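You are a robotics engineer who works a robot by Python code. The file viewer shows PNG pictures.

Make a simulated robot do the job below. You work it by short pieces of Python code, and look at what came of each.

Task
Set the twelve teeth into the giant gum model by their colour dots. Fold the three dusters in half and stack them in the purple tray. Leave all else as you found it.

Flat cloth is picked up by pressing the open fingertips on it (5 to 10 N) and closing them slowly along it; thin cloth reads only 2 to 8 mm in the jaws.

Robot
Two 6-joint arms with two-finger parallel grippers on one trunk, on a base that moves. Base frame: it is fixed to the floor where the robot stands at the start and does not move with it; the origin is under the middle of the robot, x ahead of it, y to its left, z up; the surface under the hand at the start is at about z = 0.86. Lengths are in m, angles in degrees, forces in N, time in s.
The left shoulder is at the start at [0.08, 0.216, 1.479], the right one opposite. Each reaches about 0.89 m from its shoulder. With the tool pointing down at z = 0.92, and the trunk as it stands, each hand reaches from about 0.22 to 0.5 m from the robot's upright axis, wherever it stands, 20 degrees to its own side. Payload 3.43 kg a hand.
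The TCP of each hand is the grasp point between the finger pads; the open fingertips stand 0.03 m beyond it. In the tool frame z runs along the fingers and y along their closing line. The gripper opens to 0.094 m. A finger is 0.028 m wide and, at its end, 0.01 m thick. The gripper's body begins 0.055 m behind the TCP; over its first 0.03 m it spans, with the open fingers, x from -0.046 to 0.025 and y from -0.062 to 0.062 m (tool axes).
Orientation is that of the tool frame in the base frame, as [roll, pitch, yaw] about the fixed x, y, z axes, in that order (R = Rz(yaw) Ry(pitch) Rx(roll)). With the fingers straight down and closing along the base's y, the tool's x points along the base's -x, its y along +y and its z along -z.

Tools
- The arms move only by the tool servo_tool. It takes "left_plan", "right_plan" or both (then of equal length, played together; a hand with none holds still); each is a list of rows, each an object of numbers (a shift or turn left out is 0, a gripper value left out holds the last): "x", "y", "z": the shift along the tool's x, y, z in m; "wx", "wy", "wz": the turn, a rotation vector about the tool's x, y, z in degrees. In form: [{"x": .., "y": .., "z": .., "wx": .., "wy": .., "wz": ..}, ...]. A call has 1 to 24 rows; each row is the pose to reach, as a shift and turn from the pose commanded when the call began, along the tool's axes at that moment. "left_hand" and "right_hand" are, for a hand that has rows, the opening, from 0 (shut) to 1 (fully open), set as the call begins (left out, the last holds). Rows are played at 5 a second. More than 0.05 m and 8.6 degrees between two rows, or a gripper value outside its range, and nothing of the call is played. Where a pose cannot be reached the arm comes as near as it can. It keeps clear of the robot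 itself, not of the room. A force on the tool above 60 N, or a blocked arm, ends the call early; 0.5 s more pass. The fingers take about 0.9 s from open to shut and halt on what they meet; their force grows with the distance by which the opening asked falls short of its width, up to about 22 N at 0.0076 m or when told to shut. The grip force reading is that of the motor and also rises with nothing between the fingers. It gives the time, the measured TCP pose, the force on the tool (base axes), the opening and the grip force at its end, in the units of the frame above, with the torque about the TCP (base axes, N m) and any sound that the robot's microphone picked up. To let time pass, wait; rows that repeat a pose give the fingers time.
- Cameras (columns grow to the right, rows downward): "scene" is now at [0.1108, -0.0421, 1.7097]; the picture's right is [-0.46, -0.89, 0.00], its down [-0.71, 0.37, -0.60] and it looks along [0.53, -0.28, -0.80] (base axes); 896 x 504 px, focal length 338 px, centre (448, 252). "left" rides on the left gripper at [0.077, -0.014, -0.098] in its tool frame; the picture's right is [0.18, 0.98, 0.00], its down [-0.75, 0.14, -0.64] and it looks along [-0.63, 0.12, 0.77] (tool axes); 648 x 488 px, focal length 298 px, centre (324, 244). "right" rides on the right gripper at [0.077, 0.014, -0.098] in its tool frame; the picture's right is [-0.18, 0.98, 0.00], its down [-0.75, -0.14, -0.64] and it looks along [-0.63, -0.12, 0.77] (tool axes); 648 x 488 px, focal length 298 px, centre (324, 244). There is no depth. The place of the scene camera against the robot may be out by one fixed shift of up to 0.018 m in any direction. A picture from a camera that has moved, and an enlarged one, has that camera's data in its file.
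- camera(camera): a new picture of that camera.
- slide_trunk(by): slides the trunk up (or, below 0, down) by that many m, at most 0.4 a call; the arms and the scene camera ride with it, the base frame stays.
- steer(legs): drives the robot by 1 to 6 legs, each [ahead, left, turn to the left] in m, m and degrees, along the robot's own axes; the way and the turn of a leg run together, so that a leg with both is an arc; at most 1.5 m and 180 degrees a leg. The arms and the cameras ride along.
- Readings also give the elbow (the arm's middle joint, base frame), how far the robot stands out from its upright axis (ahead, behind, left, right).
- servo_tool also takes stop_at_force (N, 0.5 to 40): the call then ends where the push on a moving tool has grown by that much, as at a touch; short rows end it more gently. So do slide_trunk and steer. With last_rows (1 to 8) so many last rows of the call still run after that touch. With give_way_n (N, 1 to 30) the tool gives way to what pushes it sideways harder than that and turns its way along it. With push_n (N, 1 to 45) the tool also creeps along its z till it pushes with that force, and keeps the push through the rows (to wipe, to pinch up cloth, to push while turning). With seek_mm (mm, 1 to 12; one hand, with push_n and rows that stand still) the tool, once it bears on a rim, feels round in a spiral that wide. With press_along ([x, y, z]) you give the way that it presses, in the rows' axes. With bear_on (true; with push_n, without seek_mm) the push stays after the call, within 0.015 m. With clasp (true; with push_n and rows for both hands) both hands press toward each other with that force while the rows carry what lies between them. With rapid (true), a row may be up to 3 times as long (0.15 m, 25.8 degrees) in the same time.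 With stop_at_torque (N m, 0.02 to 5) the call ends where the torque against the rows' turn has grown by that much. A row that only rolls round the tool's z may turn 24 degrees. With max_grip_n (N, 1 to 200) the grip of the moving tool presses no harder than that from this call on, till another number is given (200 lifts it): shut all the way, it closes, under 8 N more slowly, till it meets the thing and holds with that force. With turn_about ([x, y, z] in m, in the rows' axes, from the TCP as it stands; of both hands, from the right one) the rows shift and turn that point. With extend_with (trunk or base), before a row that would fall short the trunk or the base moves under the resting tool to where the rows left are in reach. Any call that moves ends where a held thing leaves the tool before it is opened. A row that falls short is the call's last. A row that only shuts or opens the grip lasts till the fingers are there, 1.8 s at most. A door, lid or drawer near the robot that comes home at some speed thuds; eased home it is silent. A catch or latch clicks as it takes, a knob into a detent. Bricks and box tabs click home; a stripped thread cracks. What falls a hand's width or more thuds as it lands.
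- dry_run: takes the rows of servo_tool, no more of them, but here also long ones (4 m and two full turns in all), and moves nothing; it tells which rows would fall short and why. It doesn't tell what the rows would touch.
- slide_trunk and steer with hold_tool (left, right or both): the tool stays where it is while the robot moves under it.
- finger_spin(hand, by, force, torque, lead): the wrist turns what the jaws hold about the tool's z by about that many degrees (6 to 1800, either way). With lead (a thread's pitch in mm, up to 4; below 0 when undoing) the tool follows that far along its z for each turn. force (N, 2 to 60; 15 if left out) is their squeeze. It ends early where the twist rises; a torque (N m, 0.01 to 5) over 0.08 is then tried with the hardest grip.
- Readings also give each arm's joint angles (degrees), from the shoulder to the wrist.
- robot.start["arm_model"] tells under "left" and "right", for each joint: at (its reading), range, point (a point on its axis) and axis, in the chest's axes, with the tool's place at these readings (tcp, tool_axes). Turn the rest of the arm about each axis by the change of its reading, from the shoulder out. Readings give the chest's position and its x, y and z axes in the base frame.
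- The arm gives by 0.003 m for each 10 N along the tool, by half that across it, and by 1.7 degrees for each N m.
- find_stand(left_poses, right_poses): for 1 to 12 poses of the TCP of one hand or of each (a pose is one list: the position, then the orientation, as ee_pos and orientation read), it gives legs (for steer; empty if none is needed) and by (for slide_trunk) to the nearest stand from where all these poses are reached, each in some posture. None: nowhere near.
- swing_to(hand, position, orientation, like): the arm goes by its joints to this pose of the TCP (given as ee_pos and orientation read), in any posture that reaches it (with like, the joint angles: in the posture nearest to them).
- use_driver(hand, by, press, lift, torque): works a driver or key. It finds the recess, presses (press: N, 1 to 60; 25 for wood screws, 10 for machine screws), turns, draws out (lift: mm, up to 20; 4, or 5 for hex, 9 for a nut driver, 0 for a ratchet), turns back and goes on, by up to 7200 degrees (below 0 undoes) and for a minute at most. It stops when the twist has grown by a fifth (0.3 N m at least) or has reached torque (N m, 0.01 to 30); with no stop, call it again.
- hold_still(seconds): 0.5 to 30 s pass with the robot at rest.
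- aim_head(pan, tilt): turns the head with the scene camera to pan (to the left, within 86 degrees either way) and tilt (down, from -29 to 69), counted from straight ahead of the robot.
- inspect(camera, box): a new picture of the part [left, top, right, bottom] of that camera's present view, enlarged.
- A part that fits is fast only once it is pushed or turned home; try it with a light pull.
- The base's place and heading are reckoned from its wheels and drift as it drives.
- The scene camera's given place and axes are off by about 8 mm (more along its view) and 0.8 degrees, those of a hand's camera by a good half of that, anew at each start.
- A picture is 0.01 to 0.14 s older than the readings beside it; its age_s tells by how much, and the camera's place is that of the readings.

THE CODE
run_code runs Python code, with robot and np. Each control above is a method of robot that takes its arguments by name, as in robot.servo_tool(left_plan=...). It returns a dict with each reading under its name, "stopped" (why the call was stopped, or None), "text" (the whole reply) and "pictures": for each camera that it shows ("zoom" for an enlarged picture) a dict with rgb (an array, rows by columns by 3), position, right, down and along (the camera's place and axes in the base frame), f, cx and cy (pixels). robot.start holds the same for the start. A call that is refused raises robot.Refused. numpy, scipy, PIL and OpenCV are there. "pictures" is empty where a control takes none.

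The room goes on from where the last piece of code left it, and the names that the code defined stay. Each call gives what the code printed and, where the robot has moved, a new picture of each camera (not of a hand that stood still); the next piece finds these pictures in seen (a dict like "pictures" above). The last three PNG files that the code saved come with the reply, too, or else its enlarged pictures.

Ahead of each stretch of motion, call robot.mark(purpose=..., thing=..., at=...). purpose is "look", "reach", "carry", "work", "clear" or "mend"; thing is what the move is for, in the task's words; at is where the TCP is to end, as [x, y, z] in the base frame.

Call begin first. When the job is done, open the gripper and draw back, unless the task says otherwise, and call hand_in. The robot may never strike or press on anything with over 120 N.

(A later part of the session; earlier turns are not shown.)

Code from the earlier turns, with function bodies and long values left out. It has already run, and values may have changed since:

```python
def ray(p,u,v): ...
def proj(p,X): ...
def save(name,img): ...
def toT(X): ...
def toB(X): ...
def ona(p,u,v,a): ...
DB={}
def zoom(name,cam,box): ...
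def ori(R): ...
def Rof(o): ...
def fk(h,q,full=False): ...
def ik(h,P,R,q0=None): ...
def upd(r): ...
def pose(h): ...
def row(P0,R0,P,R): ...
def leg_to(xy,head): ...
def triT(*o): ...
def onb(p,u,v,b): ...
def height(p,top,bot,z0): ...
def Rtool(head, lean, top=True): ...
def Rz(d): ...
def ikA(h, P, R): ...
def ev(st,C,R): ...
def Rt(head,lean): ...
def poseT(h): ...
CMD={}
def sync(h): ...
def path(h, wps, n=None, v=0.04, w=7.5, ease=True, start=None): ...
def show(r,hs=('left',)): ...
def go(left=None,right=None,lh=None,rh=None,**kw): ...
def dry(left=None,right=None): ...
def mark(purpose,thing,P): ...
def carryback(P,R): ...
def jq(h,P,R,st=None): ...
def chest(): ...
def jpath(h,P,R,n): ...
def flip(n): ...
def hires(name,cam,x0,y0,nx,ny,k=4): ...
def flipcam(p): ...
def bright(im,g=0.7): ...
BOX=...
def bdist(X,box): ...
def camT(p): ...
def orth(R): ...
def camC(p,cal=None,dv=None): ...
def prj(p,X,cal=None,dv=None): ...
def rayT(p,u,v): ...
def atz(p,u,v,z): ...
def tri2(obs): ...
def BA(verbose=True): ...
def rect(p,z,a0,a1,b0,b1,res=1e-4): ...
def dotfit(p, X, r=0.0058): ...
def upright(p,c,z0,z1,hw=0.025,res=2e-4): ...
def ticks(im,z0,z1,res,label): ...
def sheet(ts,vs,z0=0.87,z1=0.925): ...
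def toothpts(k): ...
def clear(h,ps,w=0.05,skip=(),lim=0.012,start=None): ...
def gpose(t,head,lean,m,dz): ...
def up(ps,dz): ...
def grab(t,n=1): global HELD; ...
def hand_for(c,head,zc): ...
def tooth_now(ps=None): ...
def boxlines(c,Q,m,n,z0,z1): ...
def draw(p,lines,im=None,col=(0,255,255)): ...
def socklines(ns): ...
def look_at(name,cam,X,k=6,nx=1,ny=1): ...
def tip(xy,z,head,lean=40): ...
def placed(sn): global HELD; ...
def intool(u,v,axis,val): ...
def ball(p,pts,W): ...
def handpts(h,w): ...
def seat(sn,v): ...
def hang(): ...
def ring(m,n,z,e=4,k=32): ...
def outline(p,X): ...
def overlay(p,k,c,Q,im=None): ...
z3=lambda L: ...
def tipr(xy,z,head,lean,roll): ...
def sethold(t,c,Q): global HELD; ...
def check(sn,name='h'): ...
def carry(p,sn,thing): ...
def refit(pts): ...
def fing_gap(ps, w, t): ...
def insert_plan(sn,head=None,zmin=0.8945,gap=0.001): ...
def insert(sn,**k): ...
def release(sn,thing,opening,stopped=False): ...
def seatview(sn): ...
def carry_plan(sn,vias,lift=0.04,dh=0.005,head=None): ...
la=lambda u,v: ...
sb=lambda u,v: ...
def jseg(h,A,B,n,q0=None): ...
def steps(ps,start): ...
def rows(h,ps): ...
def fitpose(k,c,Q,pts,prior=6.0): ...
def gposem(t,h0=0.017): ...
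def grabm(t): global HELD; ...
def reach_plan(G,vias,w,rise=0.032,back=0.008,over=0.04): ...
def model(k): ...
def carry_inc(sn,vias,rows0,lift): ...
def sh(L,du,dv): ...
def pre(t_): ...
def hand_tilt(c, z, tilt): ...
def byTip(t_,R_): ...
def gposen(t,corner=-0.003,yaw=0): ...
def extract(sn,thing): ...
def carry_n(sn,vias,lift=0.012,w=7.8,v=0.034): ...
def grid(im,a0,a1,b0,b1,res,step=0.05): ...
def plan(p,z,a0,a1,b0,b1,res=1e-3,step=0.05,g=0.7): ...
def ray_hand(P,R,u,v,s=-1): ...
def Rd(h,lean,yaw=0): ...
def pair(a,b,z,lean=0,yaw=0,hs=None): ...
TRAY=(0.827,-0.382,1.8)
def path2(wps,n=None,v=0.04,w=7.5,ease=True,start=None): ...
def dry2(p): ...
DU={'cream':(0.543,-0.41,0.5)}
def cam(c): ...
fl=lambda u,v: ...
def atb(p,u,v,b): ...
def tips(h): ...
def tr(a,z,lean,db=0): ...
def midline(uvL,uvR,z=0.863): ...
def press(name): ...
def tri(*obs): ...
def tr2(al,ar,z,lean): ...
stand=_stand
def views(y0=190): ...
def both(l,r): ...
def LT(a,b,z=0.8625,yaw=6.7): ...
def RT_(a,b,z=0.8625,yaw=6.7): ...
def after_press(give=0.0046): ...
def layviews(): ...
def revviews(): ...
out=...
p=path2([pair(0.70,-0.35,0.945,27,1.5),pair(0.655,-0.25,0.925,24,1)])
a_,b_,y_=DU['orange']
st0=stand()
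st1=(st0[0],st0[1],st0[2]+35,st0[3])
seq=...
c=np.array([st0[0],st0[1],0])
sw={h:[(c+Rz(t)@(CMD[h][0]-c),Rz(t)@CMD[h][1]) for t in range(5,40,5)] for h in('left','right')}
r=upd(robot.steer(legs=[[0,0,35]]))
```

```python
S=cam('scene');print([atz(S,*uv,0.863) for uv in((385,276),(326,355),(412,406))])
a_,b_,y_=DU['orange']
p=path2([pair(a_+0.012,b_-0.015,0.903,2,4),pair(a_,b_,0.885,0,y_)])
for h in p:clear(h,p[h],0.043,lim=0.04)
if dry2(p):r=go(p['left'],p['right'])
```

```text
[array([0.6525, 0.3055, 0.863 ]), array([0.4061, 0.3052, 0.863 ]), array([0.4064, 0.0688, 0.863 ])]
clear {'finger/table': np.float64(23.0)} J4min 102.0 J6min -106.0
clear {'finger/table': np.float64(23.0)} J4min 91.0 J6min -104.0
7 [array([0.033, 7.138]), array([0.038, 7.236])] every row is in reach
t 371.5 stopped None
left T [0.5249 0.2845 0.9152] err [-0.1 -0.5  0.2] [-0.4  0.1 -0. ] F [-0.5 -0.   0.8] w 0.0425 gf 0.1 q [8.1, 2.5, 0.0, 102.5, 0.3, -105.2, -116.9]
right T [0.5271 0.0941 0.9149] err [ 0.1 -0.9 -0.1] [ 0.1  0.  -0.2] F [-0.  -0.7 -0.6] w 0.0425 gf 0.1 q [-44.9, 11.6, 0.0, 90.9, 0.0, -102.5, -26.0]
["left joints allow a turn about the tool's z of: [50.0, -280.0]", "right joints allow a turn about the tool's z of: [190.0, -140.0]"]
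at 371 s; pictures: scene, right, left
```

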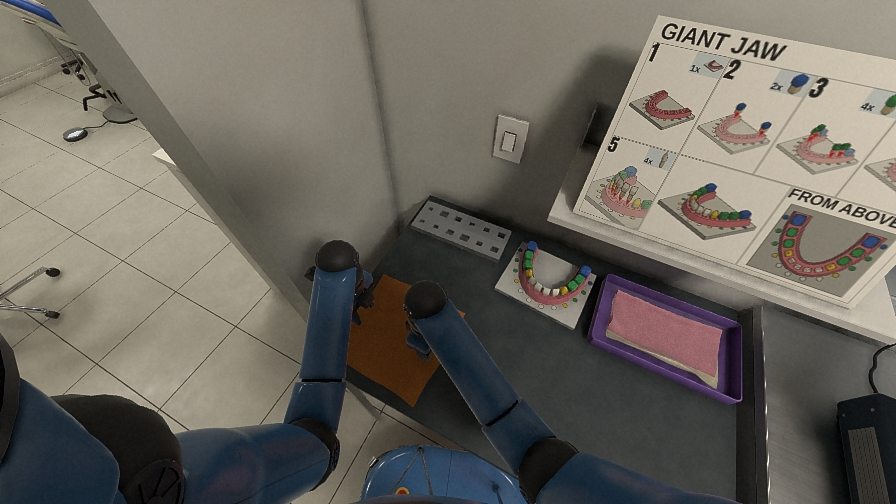

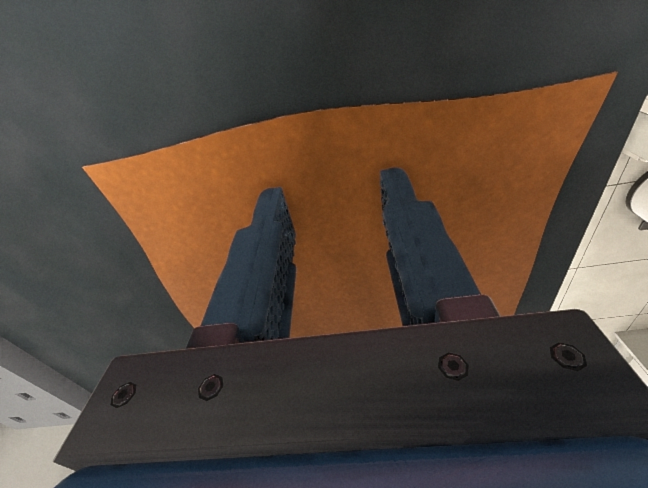

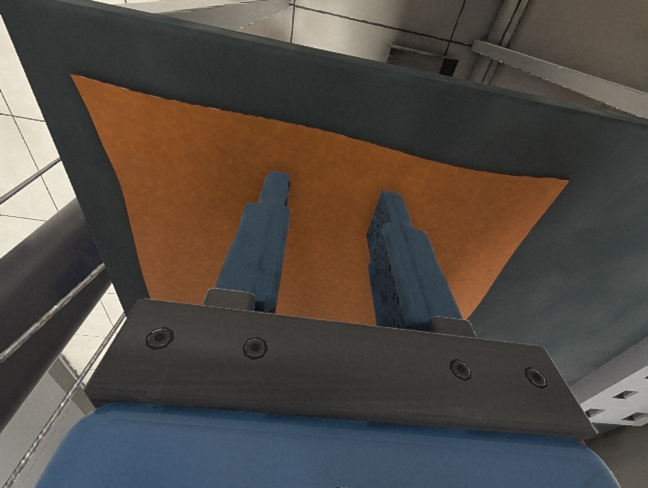

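```python
L=cam('left');Rr=cam('right')
m=midline(((70.5,73.5),(569.5,180)),((617.5,71),(81.5,166.5)));print(m)
if abs(m[0]-0.526)<0.008 and abs(m[1]-0.19)<0.01:
    DU['orange']=(m[0]-0.0003,m[1],m[2]);a_,b_,y_=DU['orange']
    g=pair(a_,b_,0.8645,0,y_);g['left']=(g['left'][0]+[0.0004,0,0],g['left'][1])
    p=path2([g],n=3);r=go(p['left'],p['right'])
    mark('work','orange duster',pair(a_,b_,0.862,0,y_)['left'][0])
    r=go([CMD['left']]*5,[CMD['right']]*5,push_n=8)
```

```text
[0.5271 0.3141 0.863 ] [0.5273 0.062  0.863 ] 0.25140566166781236 0.2562248305724284
(np.float64(0.5276917270058706), np.float64(0.18803338318703017), np.float64(0.051146051474375634))
t 372.5 stopped None
left T [0.5278 0.2828 0.8948] err [ 0.  -0.3  0.3] [-0.1  -0.2   0.15] F [-1.1  1.3  1.3] w 0.0425 gf 0.1 q [7.5, 2.1, 0.0, 99.2, 0.2, -101.2, -116.8]
right T [0.5277 0.0927 0.8946] err [ 0.2 -0.3  0.1] [ 0.1  -0.   -0.15] F [ 1.  -0.6 -0.4] w 0.0425 gf 0.1 q [-44.7, 11.2, 0.0, 87.9, 0.0, -99.0, -25.8]
["left joints allow a turn about the tool's z of: [50.0, -280.0]", "right joints allow a turn about the tool's z of: [190.0, -140.0]"]
t 373.6 stopped None
left T [0.5278 0.2825 0.8918] err [ 0.  -0.5 -2.7] [ 0.1  -0.3   0.15] F [-0.9  0.9  9.9] w 0.0425 gf 0.0 q [7.5, 2.2, 0.0, 98.5, 0.0, -100.4, -116.8]
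right T [0.5278 0.0926 0.8917] err [ 0.3 -0.4 -2.8] [ 0.1  -0.   -0.15] F [ 1.7 -1.5  7.8] w 0.0425 gf 0.1 q [-44.7, 11.4, 0.0, 87.0, 0.0, -98.3, -25.8]
["left joints allow a turn about the tool's z of: [50.0, -280.0]", "right joints allow a turn about the tool's z of: [190.0, -140.0]"]
at 374 s; pictures: scene, right, left
```

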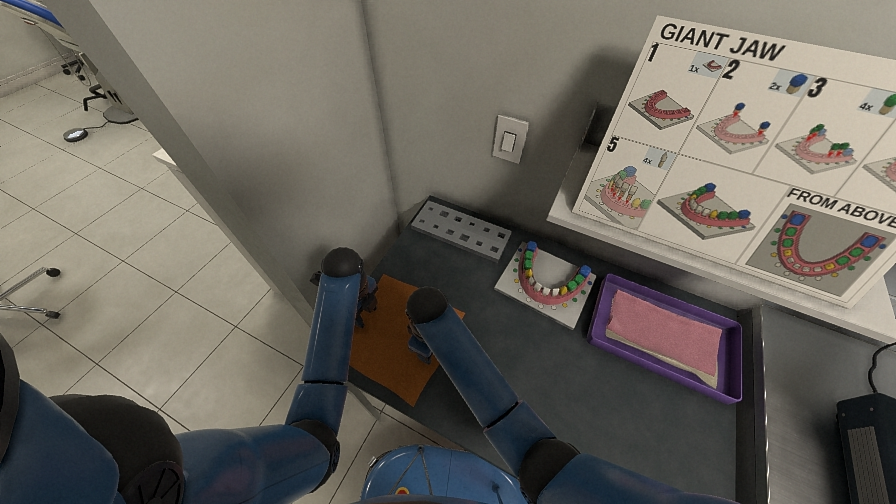

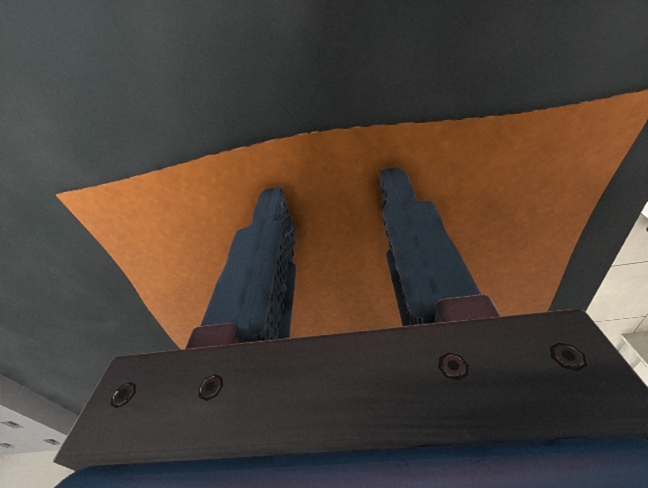

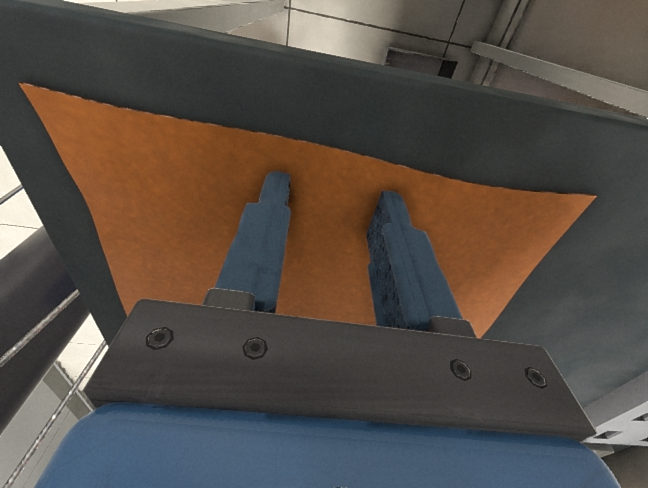

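```python
r=go([CMD['left']]*3,[CMD['right']]*3,0.0,0.0,push_n=8,max_grip_n=7)
a=look_at('pl','left',poseT('left')[0]+[0,0.015,-0.02],4);b=look_at('pr','right',poseT('right')[0]+[0,-0.015,-0.02],4)
save('a.png',np.hstack([bright(a['rgb']),bright(b['rgb'])]))
```

```text
t 378.9 stopped None
left T [0.5281 0.2819 0.8917] err [ 0.4 -1.1 -2.8] [ 0.2  -0.1  -0.05] F [-1.  -1.6  8.9] w 0.0034 gf 7.4 q [7.3, 2.3, 0.0, 98.4, -0.1, -100.5, -116.8]
right T [0.5276 0.093  0.8917] err [ 0.1 -0.  -2.8] [ 0.2  -0.4   0.05] F [ 2.6 -0.5  8.7] w 0.0027 gf 7.1 q [-44.8, 11.3, 0.0, 87.1, -0.3, -98.1, -25.8]
["left joints allow a turn about the tool's z of: [50.0, -280.0]", "right joints allow a turn about the tool's z of: [190.0, -140.0]"]
at 379 s; pictures: scene, right, left, a.png
```

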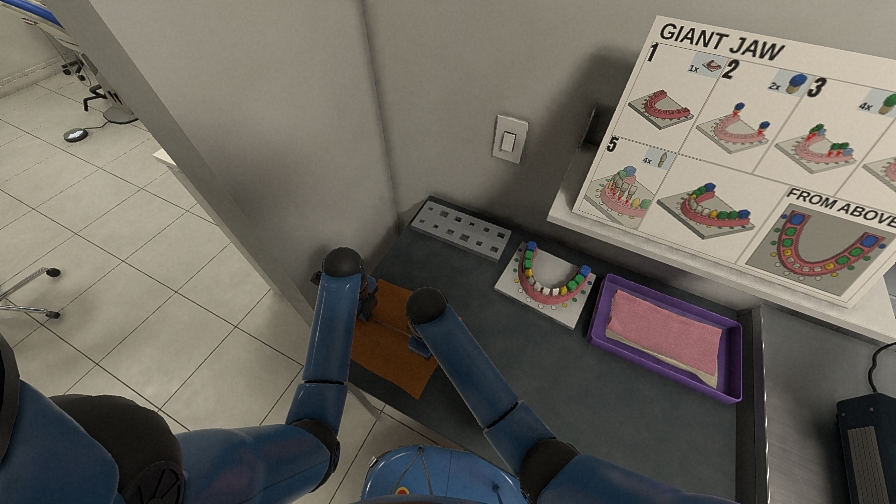

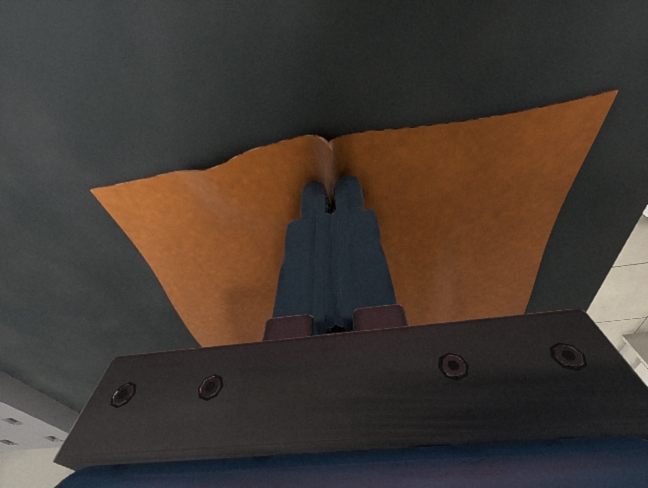

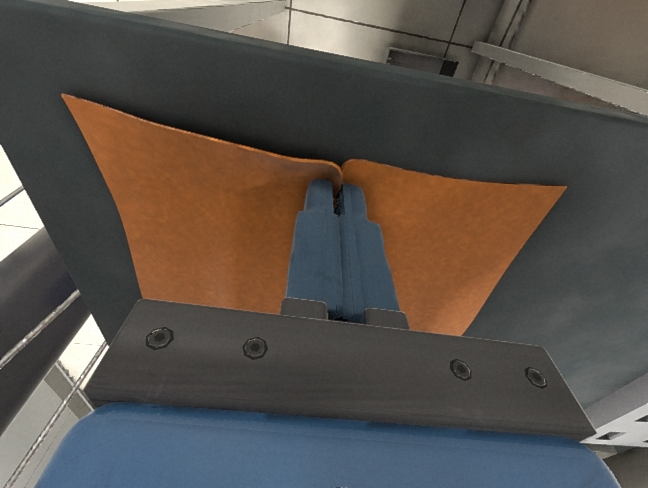

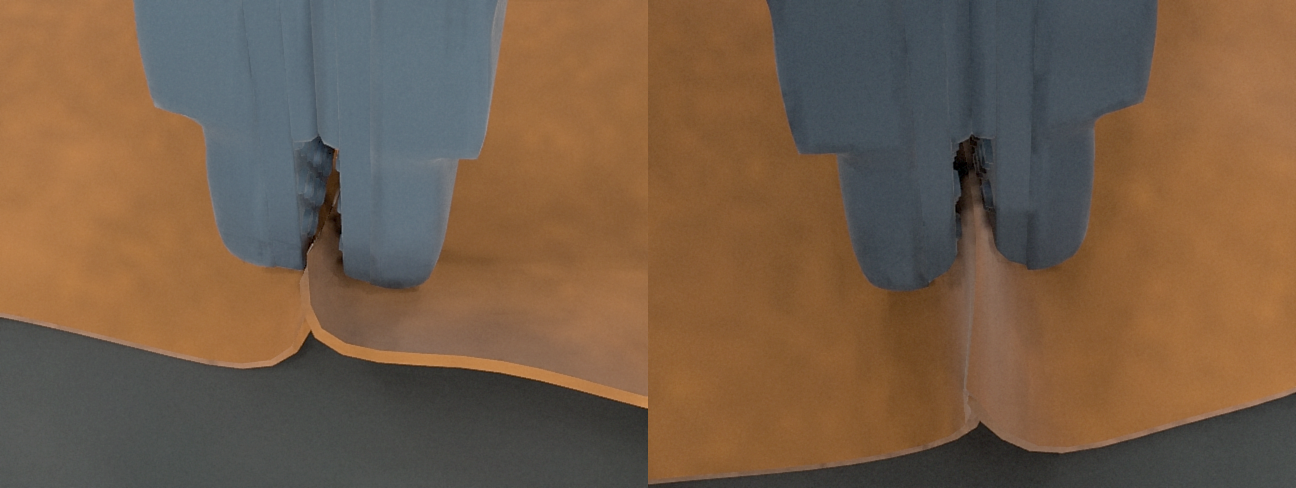

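```python
L=cam('left');Rr=cam('right');z=0.863
for n,B,ub in(('near L',L,(61,93.5)),('far L',L,(567.5,186.5)),('near R',Rr,(619,90)),('far R',Rr,(89.5,189))):
    x1=atz(B,*fl(*ub),z);h='left' if n[-1]=='L' else 'right'
    print(n,x1,'free',round((x1-tips(h))[0]*1000,1))
after_press(0.0046)
a_,b_,y_=DU['orange']
p=path2([pair(a_,b_,0.89,0,y_),pair(a_+0.003,b_,0.945,12,y_),pair(a_+0.016,b_-0.008,0.992,23,7),pair(0.555,0.135,1.022,31,24)],v=0.024,w=5.5)
for h in p:clear(h,p[h],0.003,lim=0.04,skip=('table',))
dry2(p)
c=np.array(stand()[:2]+(0,))
for h in p:print(h,c+Rz(-34.7)@(p[h][-1][0]-c))
```

```text
near L [0.4156 0.3132 0.863 ] free -112.5
far L [0.6355 0.3146 0.863 ] free 107.3
near R [0.4161 0.0622 0.863 ] free -111.7
far R [0.6389 0.0631 0.863 ] free 111.0
clear {} J4min 98.0 J6min -106.0
clear {} J4min 87.0 J6min -109.0
11 [array([0.023, 5.18 ]), array([0.023, 5.18 ])] every row is in reach
left [ 0.6362 -0.0192  1.0477]
right [ 0.601  -0.2059  1.0477]
at 379 s; pictures: scene
```

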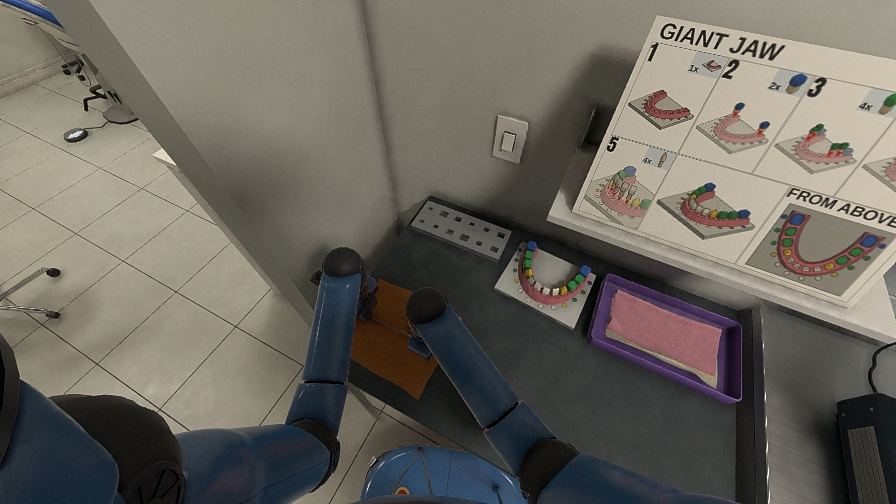

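```python
mark('carry','orange duster',tr(0.785,0.891,26)['left'][0]);r=go(p['left'],p['right'],0.0,0.0,max_grip_n=200)
if r['stopped'] is None and min(r['left_gripper_width'],r['right_gripper_width'])>0.0015:
    r=upd(robot.steer(legs=[[0,0,-34.7]]));sync('left');sync('right');show(r,('left','right'));print(stand())
    S=hires('ps','scene',440,215,1,1,6);save('b.png',plan(S,0.871,0.70,0.96,-0.57,-0.19,res=0.0004))
```

```text
t 381.8 stopped None
left T [0.5028 0.215  1.0486] err [ 0.6 -0.5  0.9] [-0.36  0.06 -0.  ] F [ 1.4 -0.6 -1.1] w 0.0027 gf 6.1 q [-4.0, -16.4, 0.0, 140.7, -4.1, -93.7, -82.8]
right T [0.5795 0.0418 1.0484] err [ 0.  -0.1  0.7] [-0.  -0.   0.3] F [-1.5  0.8 -0.9] w 0.0024 gf 22.2 q [-44.5, 0.6, 0.0, 124.4, -19.6, -99.6, -57.9]
["left joints allow a turn about the tool's z of: [90.0, -250.0]", "right joints allow a turn about the tool's z of: [230.0, -110.0]"]
t 383.9 stopped None
left T [ 0.6358 -0.021   1.0487] err [0. 0. 0.] [0. 0. 0.] F [-0.1 -1.6 -1. ] w 0.0027 gf 5.4 q [-4.1, -16.4, 0.0, 140.7, -4.2, -93.7, -82.8]
right T [ 0.5996 -0.207   1.0484] err [0. 0. 0.] [0. 0. 0.] F [-0.9  1.4 -0.6] w 0.0024 gf 21.6 q [-44.5, 0.5, 0.0, 124.4, -19.4, -99.5, -57.8]
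(np.float64(0.19466212610275202), np.float64(-0.11533870408998134), -15.200000000000003, np.float64(1.4345))
at 384 s; pictures: scene, right, left, b.png
```

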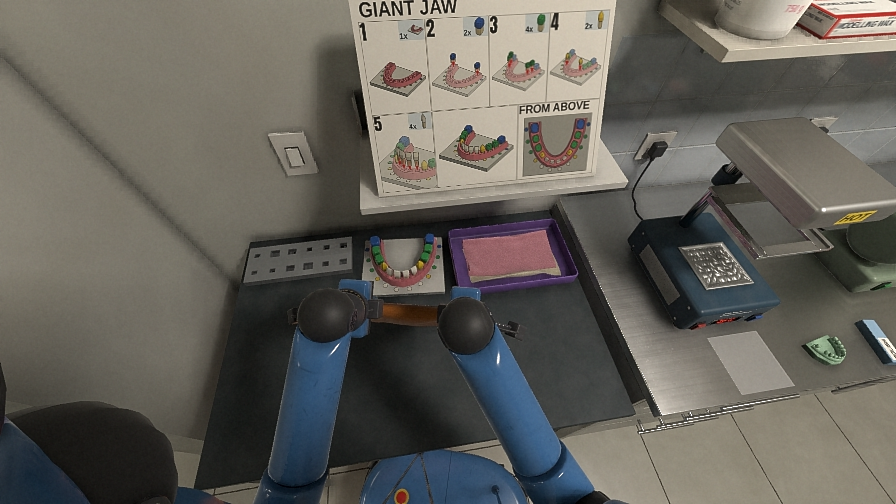

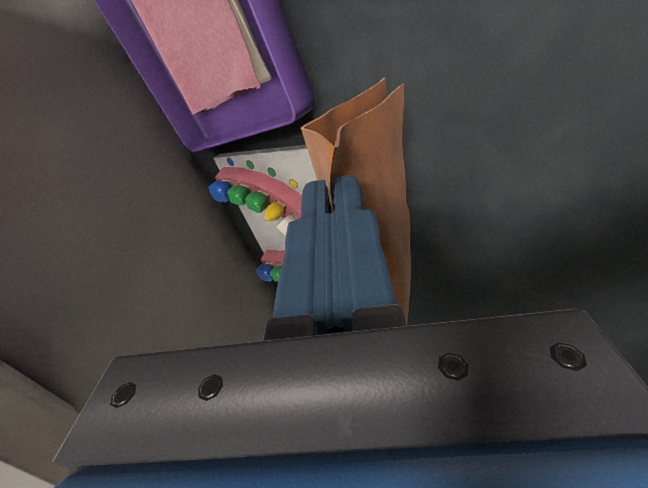

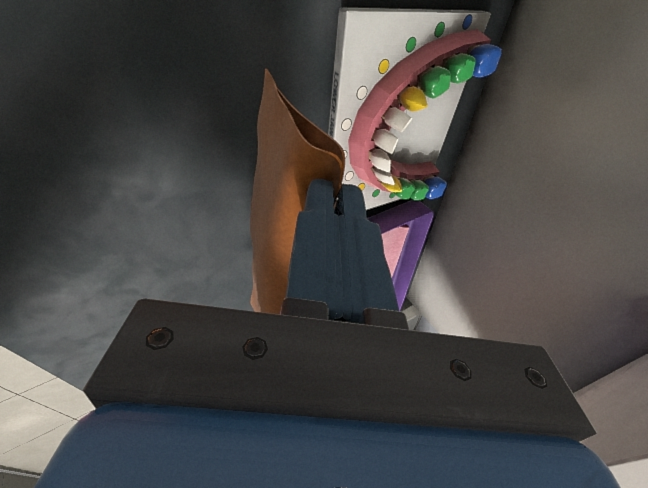

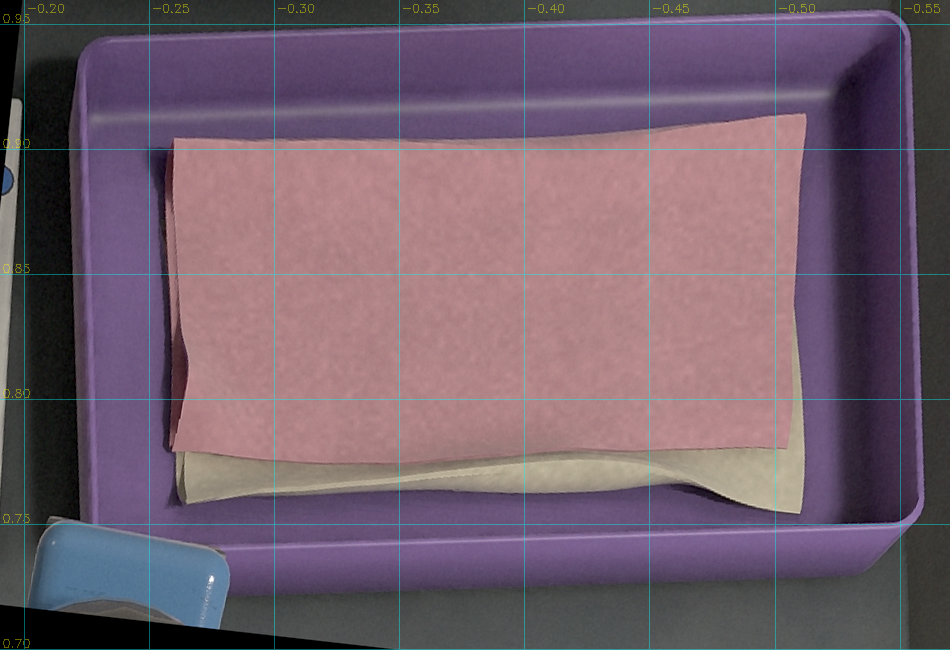

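```python
for h in('left','right'):CMD[h]=up(CMD[h],-0.0005)
p1=path2([pair(0.645,-0.25,1.027,38,-3),tr(0.665,1.031,44,db=0.02),tr(0.71,1.034,48)],v=0.03,w=5,ease=True)
p=path2([pair(0.645,-0.25,1.027,38,-3),tr(0.668,1.031,44,db=0.025),tr(0.712,1.034,49),tr(0.78,1.031,54),tr(0.847,1.018,57),tr(0.884,1.003,58)],v=0.026,w=5)
for h in p:clear(h,p[h],0.003,lim=0.04)
if dry2(p):
    r=go(p['left'],p['right'])
    a=hires('ps','scene',438,200,1,1,6);save('b.png',bright(a['rgb']))
```

```text
clear {'body/shelf': np.float64(36.1), 'wrist/shelf': np.float64(39.9), 'forearm/shelf': np.float64(37.9)} J4min 72.0 J6min -95.0
clear {'body/shelf': np.float64(34.4), 'wrist/shelf': np.float64(35.5), 'forearm/shelf': np.float64(33.5)} J4min 77.0 J6min -99.0
20 [array([0.025, 2.524]), array([0.025, 2.569])] every row is in reach
t 389.6 stopped None
left T [ 0.8562 -0.2853  1.0198] err [0.7 0.7 0.9] [-0.01  0.2  -0.1 ] F [-0.5 -3.1 -1.3] w 0.0027 gf 5.9 q [-30.4, 25.0, 0.0, 73.0, -45.8, -60.4, -33.0]
right T [ 0.862  -0.4744  1.0194] err [0.5 1.5 0.5] [ 0.  -0.   0.1] F [-0.8  0.7 -0.3] w 0.0024 gf 21.6 q [0.7, 22.5, 0.0, 76.7, 21.8, -44.6, -115.6]
["left joints allow a turn about the tool's z of: [140.0, -200.0]", "right joints allow a turn about the tool's z of: [280.0, -50.0]"]
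at 390 s; pictures: scene, right, left, b.png
```

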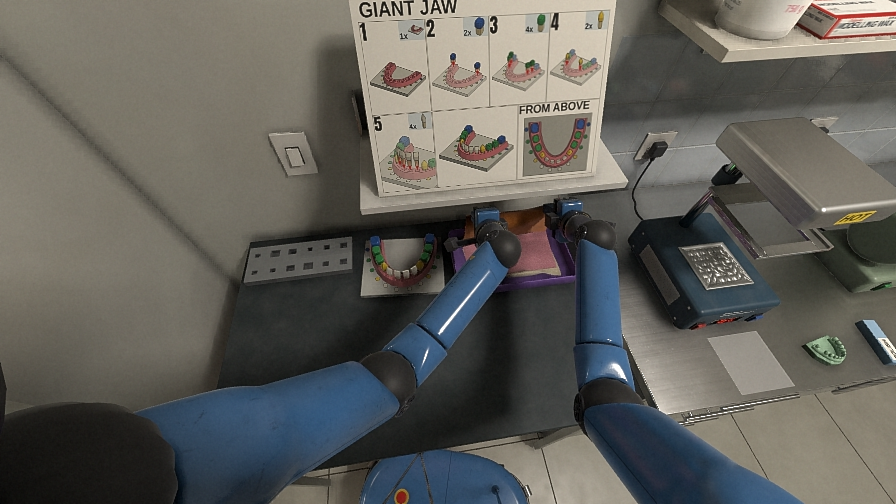

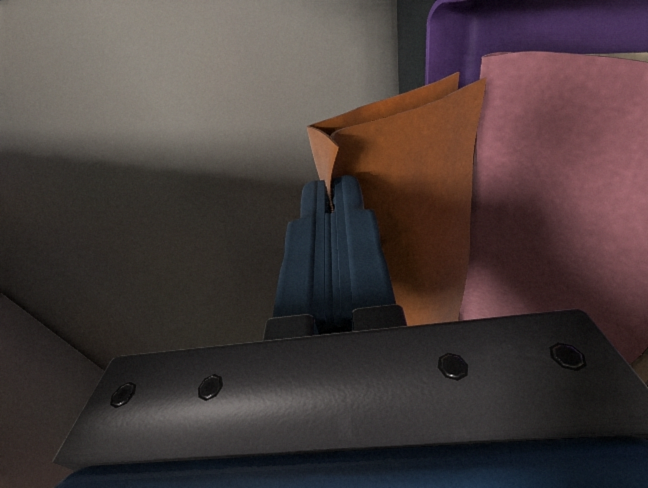

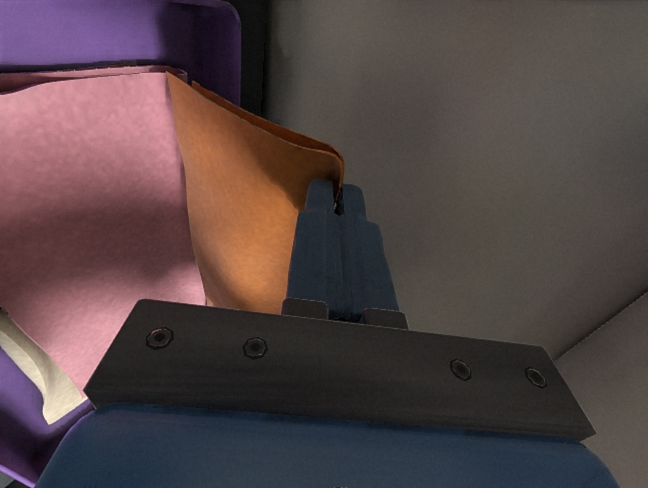

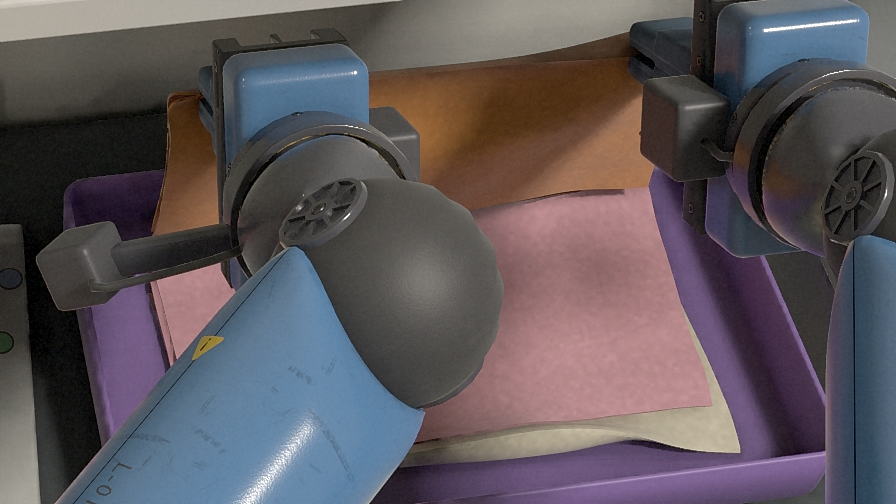

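```python
lay=[tr(0.881,0.992,57),tr(0.865,0.975,53),tr(0.836,0.946,45),tr(0.804,0.916,36),tr(0.773,0.891,27)]
p=path2(lay,v=0.012,w=5)
for h in p:clear(h,p[h],0.003,lim=0.02)
if dry2(p):
    r=go(p['left'],p['right']);layviews()
```

```text
clear {'finger/trayF': np.float64(8.4)} J4min 71.0 J6min -76.0
clear {'finger/trayF': np.float64(13.4)} J4min 76.0 J6min -70.0
13 [array([0.012, 3.057]), array([0.012, 3.057])] every row is in reach
t 394.1 stopped None
left T [ 0.7568 -0.2891  0.9181] err [0.4 0.1 0.4] [-0.   0.1  0. ] F [ 0.6 -2.3 -0.7] w 0.0027 gf 6.0 q [-32.0, 22.9, 0.0, 71.2, -20.6, -76.6, -39.2]
right T [ 0.7628 -0.478   0.9181] err [0.4 1.1 0.4] [-0. -0.  0.] F [0.  0.  0.5] w 0.0024 gf 22.2 q [1.4, 19.4, 0.0, 76.5, 8.8, -70.3, -109.6]
["left joints allow a turn about the tool's z of: [130.0, -210.0]", "right joints allow a turn about the tool's z of: [280.0, -60.0]"]
at 394 s; pictures: scene, right, left, a.png, b.png
```

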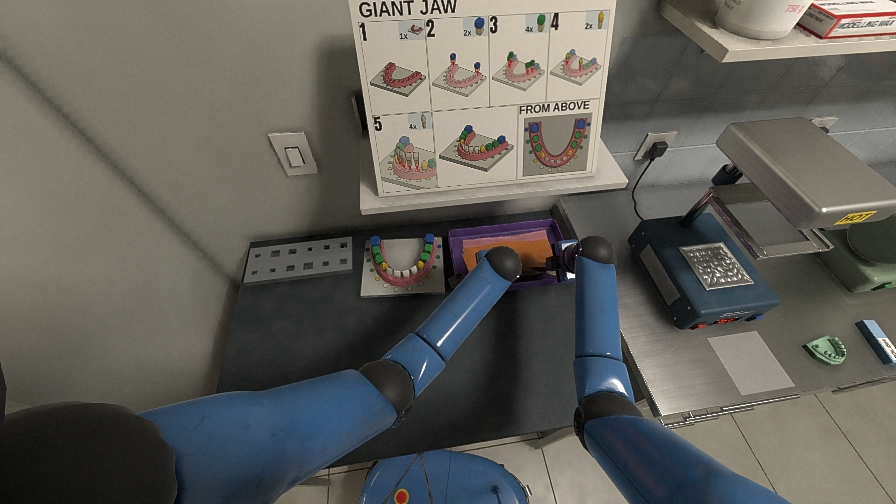

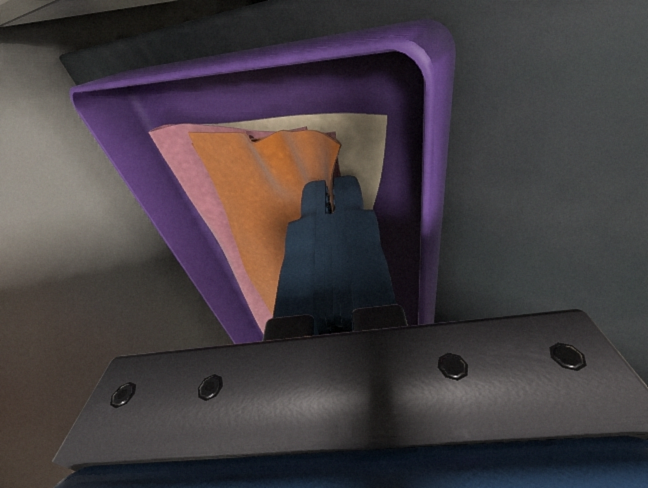

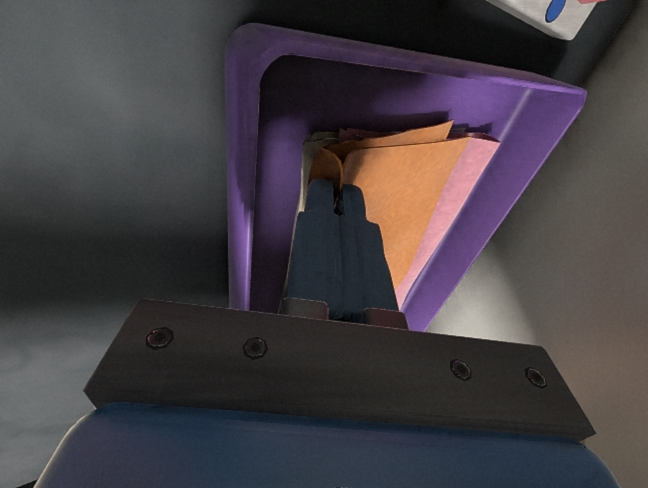

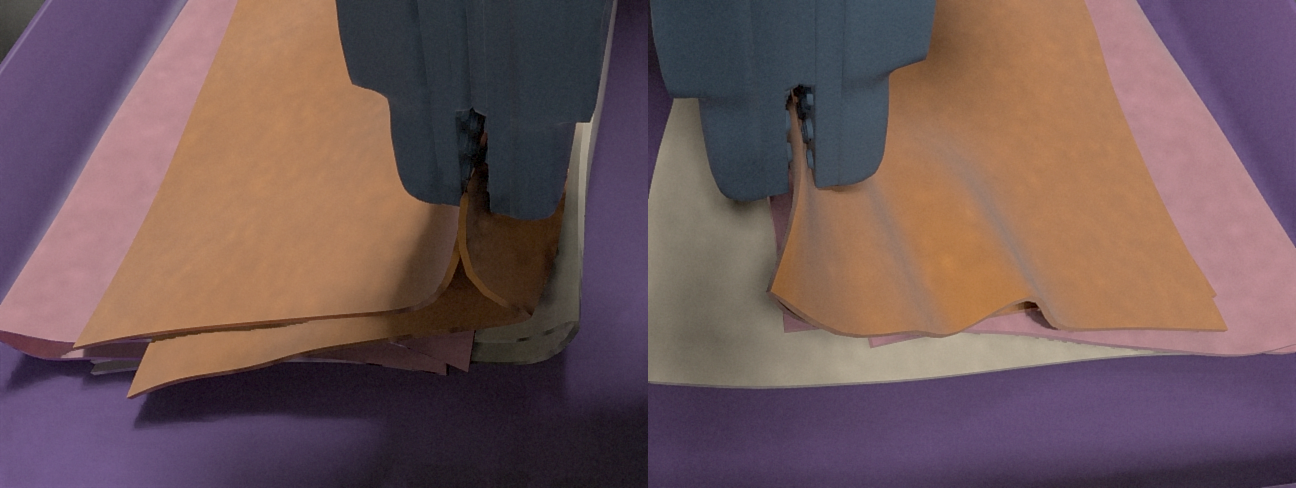

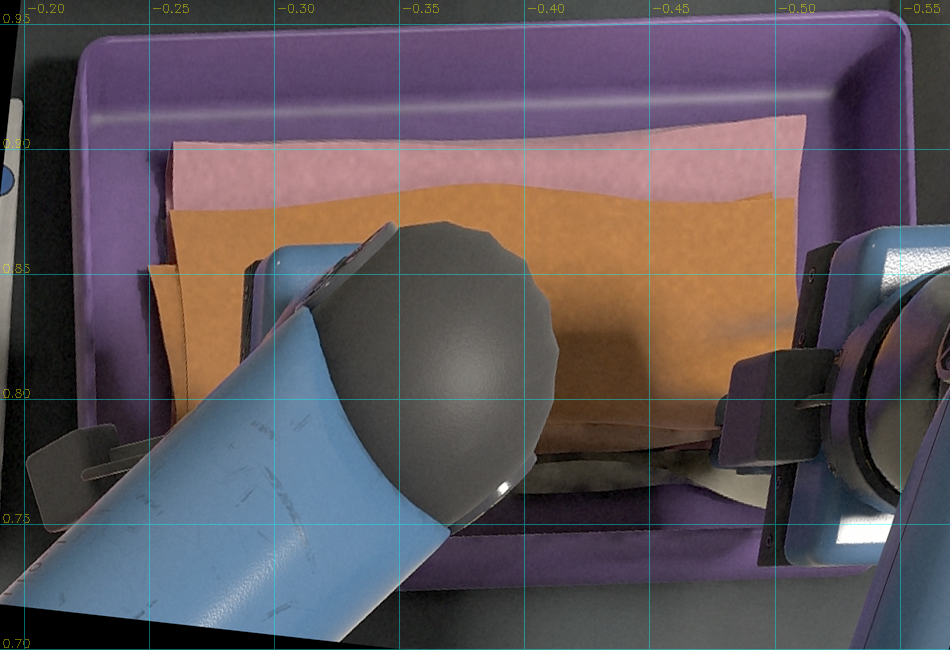

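```python
H=tr(0.884,1.003,58)
for n,h,uv,s,db in(('nearL','left',(165,71),-1,0.033),('farL','left',(193,80),-1,0.027),('nearR','right',(486,78),1,-0.025),('farR','right',(459,71),1,-0.031)):
    o,d=ray_hand(*H[h],*uv,s);t_=H[h][0]+0.03*H[h][1][:,2];print(n,o+d*(t_[1]+db-o[1])/d[1]-t_)
H=tr(0.882,0.988,55)
for n,h,uv,s,db in(('cream nearL','left',(180,74),-1,0.031),('farL','left',(215,85),-1,0.027),('nearR','right',(480,71),1,-0.03),('farR','right',(450,73),1,-0.03)):
    o,d=ray_hand(*H[h],*uv,s);t_=H[h][0]+0.03*H[h][1][:,2];print(n,o+d*(t_[1]+db-o[1])/d[1]-t_)
```

```text
nearL [-0.01    0.033  -0.0967]
farL [ 0.0099  0.027  -0.1009]
nearR [ 0.0014 -0.025  -0.1139]
farR [ 0.0097 -0.031  -0.1011]
cream nearL [-0.0059  0.031  -0.0975]
farL [ 0.0107  0.027  -0.0903]
nearR [-0.0037 -0.03   -0.1083]
farR [ 0.0095 -0.03   -0.1006]
at 394 s; pictures: none, as the robot has not moved
```

```python
def trh(l,r,hs=0.094):
    out={}
    for h,(a,z,ln),s in(('left',l,1),('right',r,-1)):
        c=np.array(TRAY[:2])+(Rz(TRAY[2])@[a-TRAY[0],s*hs,0])[:2];out[h]=byTip(np.r_[c,z],Rd(h,ln,TRAY[2]))
    return out
def t1(*a):return trh(a,a)
p=path2([t1(0.793,0.922,35),t1(0.826,0.968,46),t1(0.862,1.006,56),trh((0.898,0.998,59),(0.893,1.003,59))],v=0.018,w=5)
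for h in p:clear(h,p[h],0.003,lim=0.04)
if dry2(p):
    mark('mend','orange duster',tr(0.781,0.891,27)['left'][0]);r=go(p['left'],p['right'])
    a=hires('ps','scene',438,200,1,1,6);save('b.png',bright(a['rgb']))
```

```text
clear {'finger/table': np.float64(25.8), 'finger/trayF': np.float64(10.5), 'finger/floor': np.float64(22.8), 'wrist/shelf': np.float64(37.8), 'forearm/shelf': np.float64(35.8)} J4min 68.0 J6min -76.0
clear {'finger/table': np.float64(25.7), 'finger/trayF': np.float64(15.3), 'finger/floor': np.float64(22.7), 'wrist/shelf': np.float64(33.4), 'forearm/shelf': np.float64(31.4)} J4min 74.0 J6min -70.0
11 [array([0.017, 4.042]), array([0.016, 3.9  ])] every row is in reach
t 396.8 stopped None
left T [ 0.8695 -0.2861  1.014 ] err [0.2 0.5 0.5] [-0.2  -0.11  0.1 ] F [-1.  -0.5 -1.8] w 0.0027 gf 6.1 q [-29.5, 26.7, 0.0, 68.5, -47.9, -57.3, -30.4]
right T [ 0.8702 -0.4733  1.0196] err [-0.   1.3  1.1] [-0.2  -0.01  0.1 ] F [-1.8 -0.7 -1.6] w 0.0024 gf 22.0 q [0.4, 23.6, 0.0, 74.5, 22.4, -42.5, -116.4]
["left joints allow a turn about the tool's z of: [140.0, -200.0]", "right joints allow a turn about the tool's z of: [290.0, -50.0]"]
at 397 s; pictures: scene, right, left, b.png
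```

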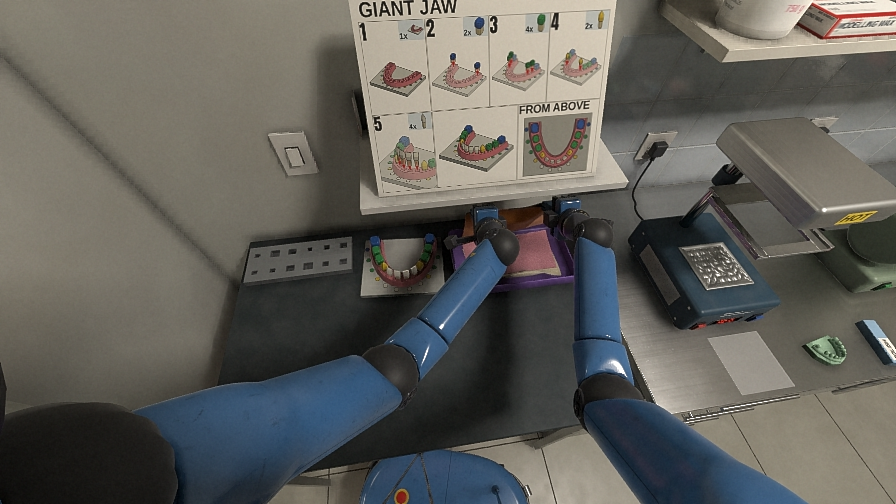

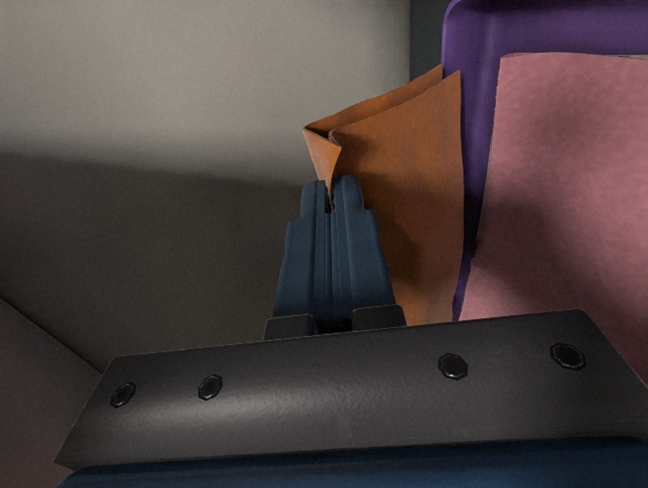

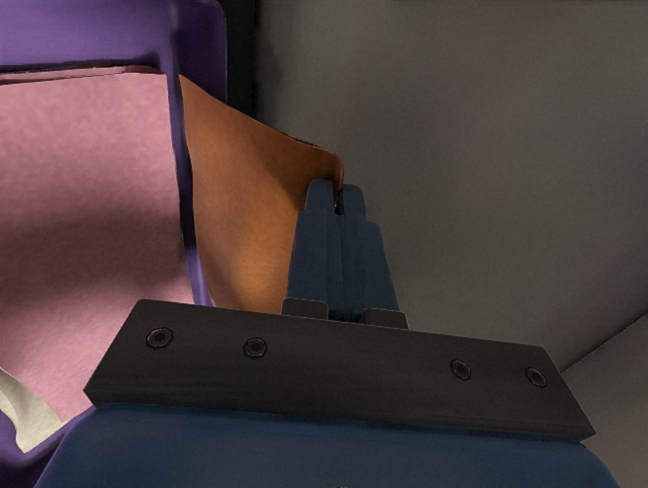

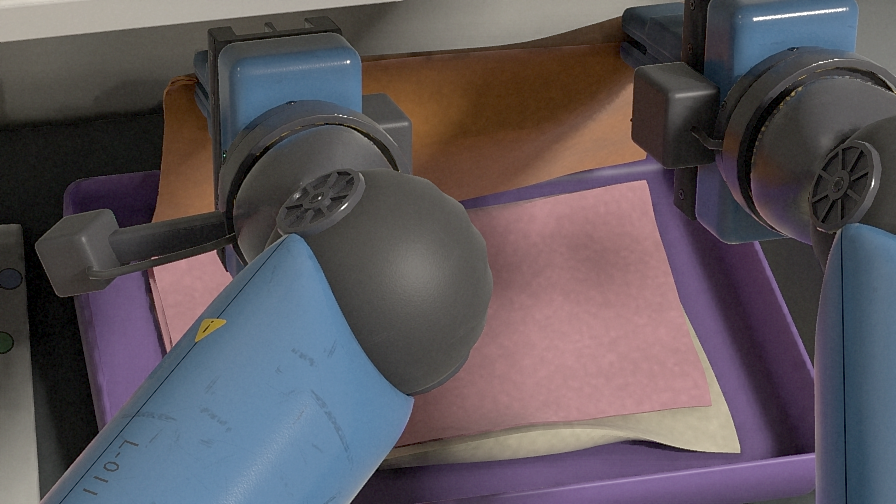

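```python
L=cam('left');Rr=cam('right');S=DB['ps']
for n,h,B,uv,db in(('nearL','left',L,(179,72),0.032),('nearR','right',Rr,(460,70),-0.028),('farR','right',Rr,(442,64),-0.031)):
    x=atb(B,*fl(*uv),tips(h)[1]+db);print(n,x,x-tips(h))
print('nearR tri',tri((Rr,*fl(460,70)),(S,646,158)),'pink fold R',tri((Rr,*fl(501,57)),(S,646,181)))
print('pink fold L',atb(L,*fl(166,75),-0.26))
```

```text
nearL [ 0.8996 -0.2533  0.8911] [ 0.0044  0.032  -0.1075]
nearR [ 0.9264 -0.5006  0.8884] [ 0.0305 -0.028  -0.1157]
farR [ 0.9386 -0.5036  0.8907] [ 0.0427 -0.031  -0.1134]
nearR tri (array([ 0.9123, -0.5045,  0.8989]), [4.5, 4.5]) pink fold R (array([ 0.9054, -0.507 ,  0.8821]), [0.0, 0.0])
pink fold L [ 0.9055 -0.26    0.8719]
at 398 s; pictures: none, as the robot has not moved
```

```python
lay=[trh((0.890,0.984,57),(0.881,0.990,57)),trh((0.872,0.966,52),(0.864,0.971,52)),trh((0.843,0.940,44),(0.838,0.943,44)),trh((0.812,0.914,35),(0.809,0.915,35)),trh((0.782,0.891,27),(0.780,0.891,27))]
p=path2(lay,v=0.012,w=5)
for h in p:clear(h,p[h],0.003,lim=0.03)
if dry2(p):
    r=go(p['left'],p['right']);layviews()
```

```text
clear {'finger/table': np.float64(23.8), 'finger/trayF': np.float64(16.0), 'finger/floor': np.float64(20.8)} J4min 68.0 J6min -75.0
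clear {'finger/table': np.float64(23.8), 'finger/trayF': np.float64(19.2), 'finger/floor': np.float64(20.8)} J4min 74.0 J6min -70.0
13 [array([0.012, 2.982]), array([0.012, 3.005])] every row is in reach
t 401.8 stopped None
left T [ 0.7657 -0.2898  0.9183] err [0.3 0.1 0.6] [-0.   0.1  0.2] F [ 0.9 -0.   0.3] w 0.0027 gf 6.2 q [-31.3, 24.2, 0.0, 69.3, -20.5, -75.8, -39.4]
right T [ 0.7698 -0.4771  0.9186] err [0.4 0.7 0.9] [-0.  -0.   0.1] F [-0.3  0.8  0.1] w 0.0024 gf 22.4 q [1.1, 20.6, 0.0, 74.9, 8.7, -69.9, -109.4]
["left joints allow a turn about the tool's z of: [130.0, -210.0]", "right joints allow a turn about the tool's z of: [280.0, -60.0]"]
at 402 s; pictures: scene, right, left, a.png, b.png
```

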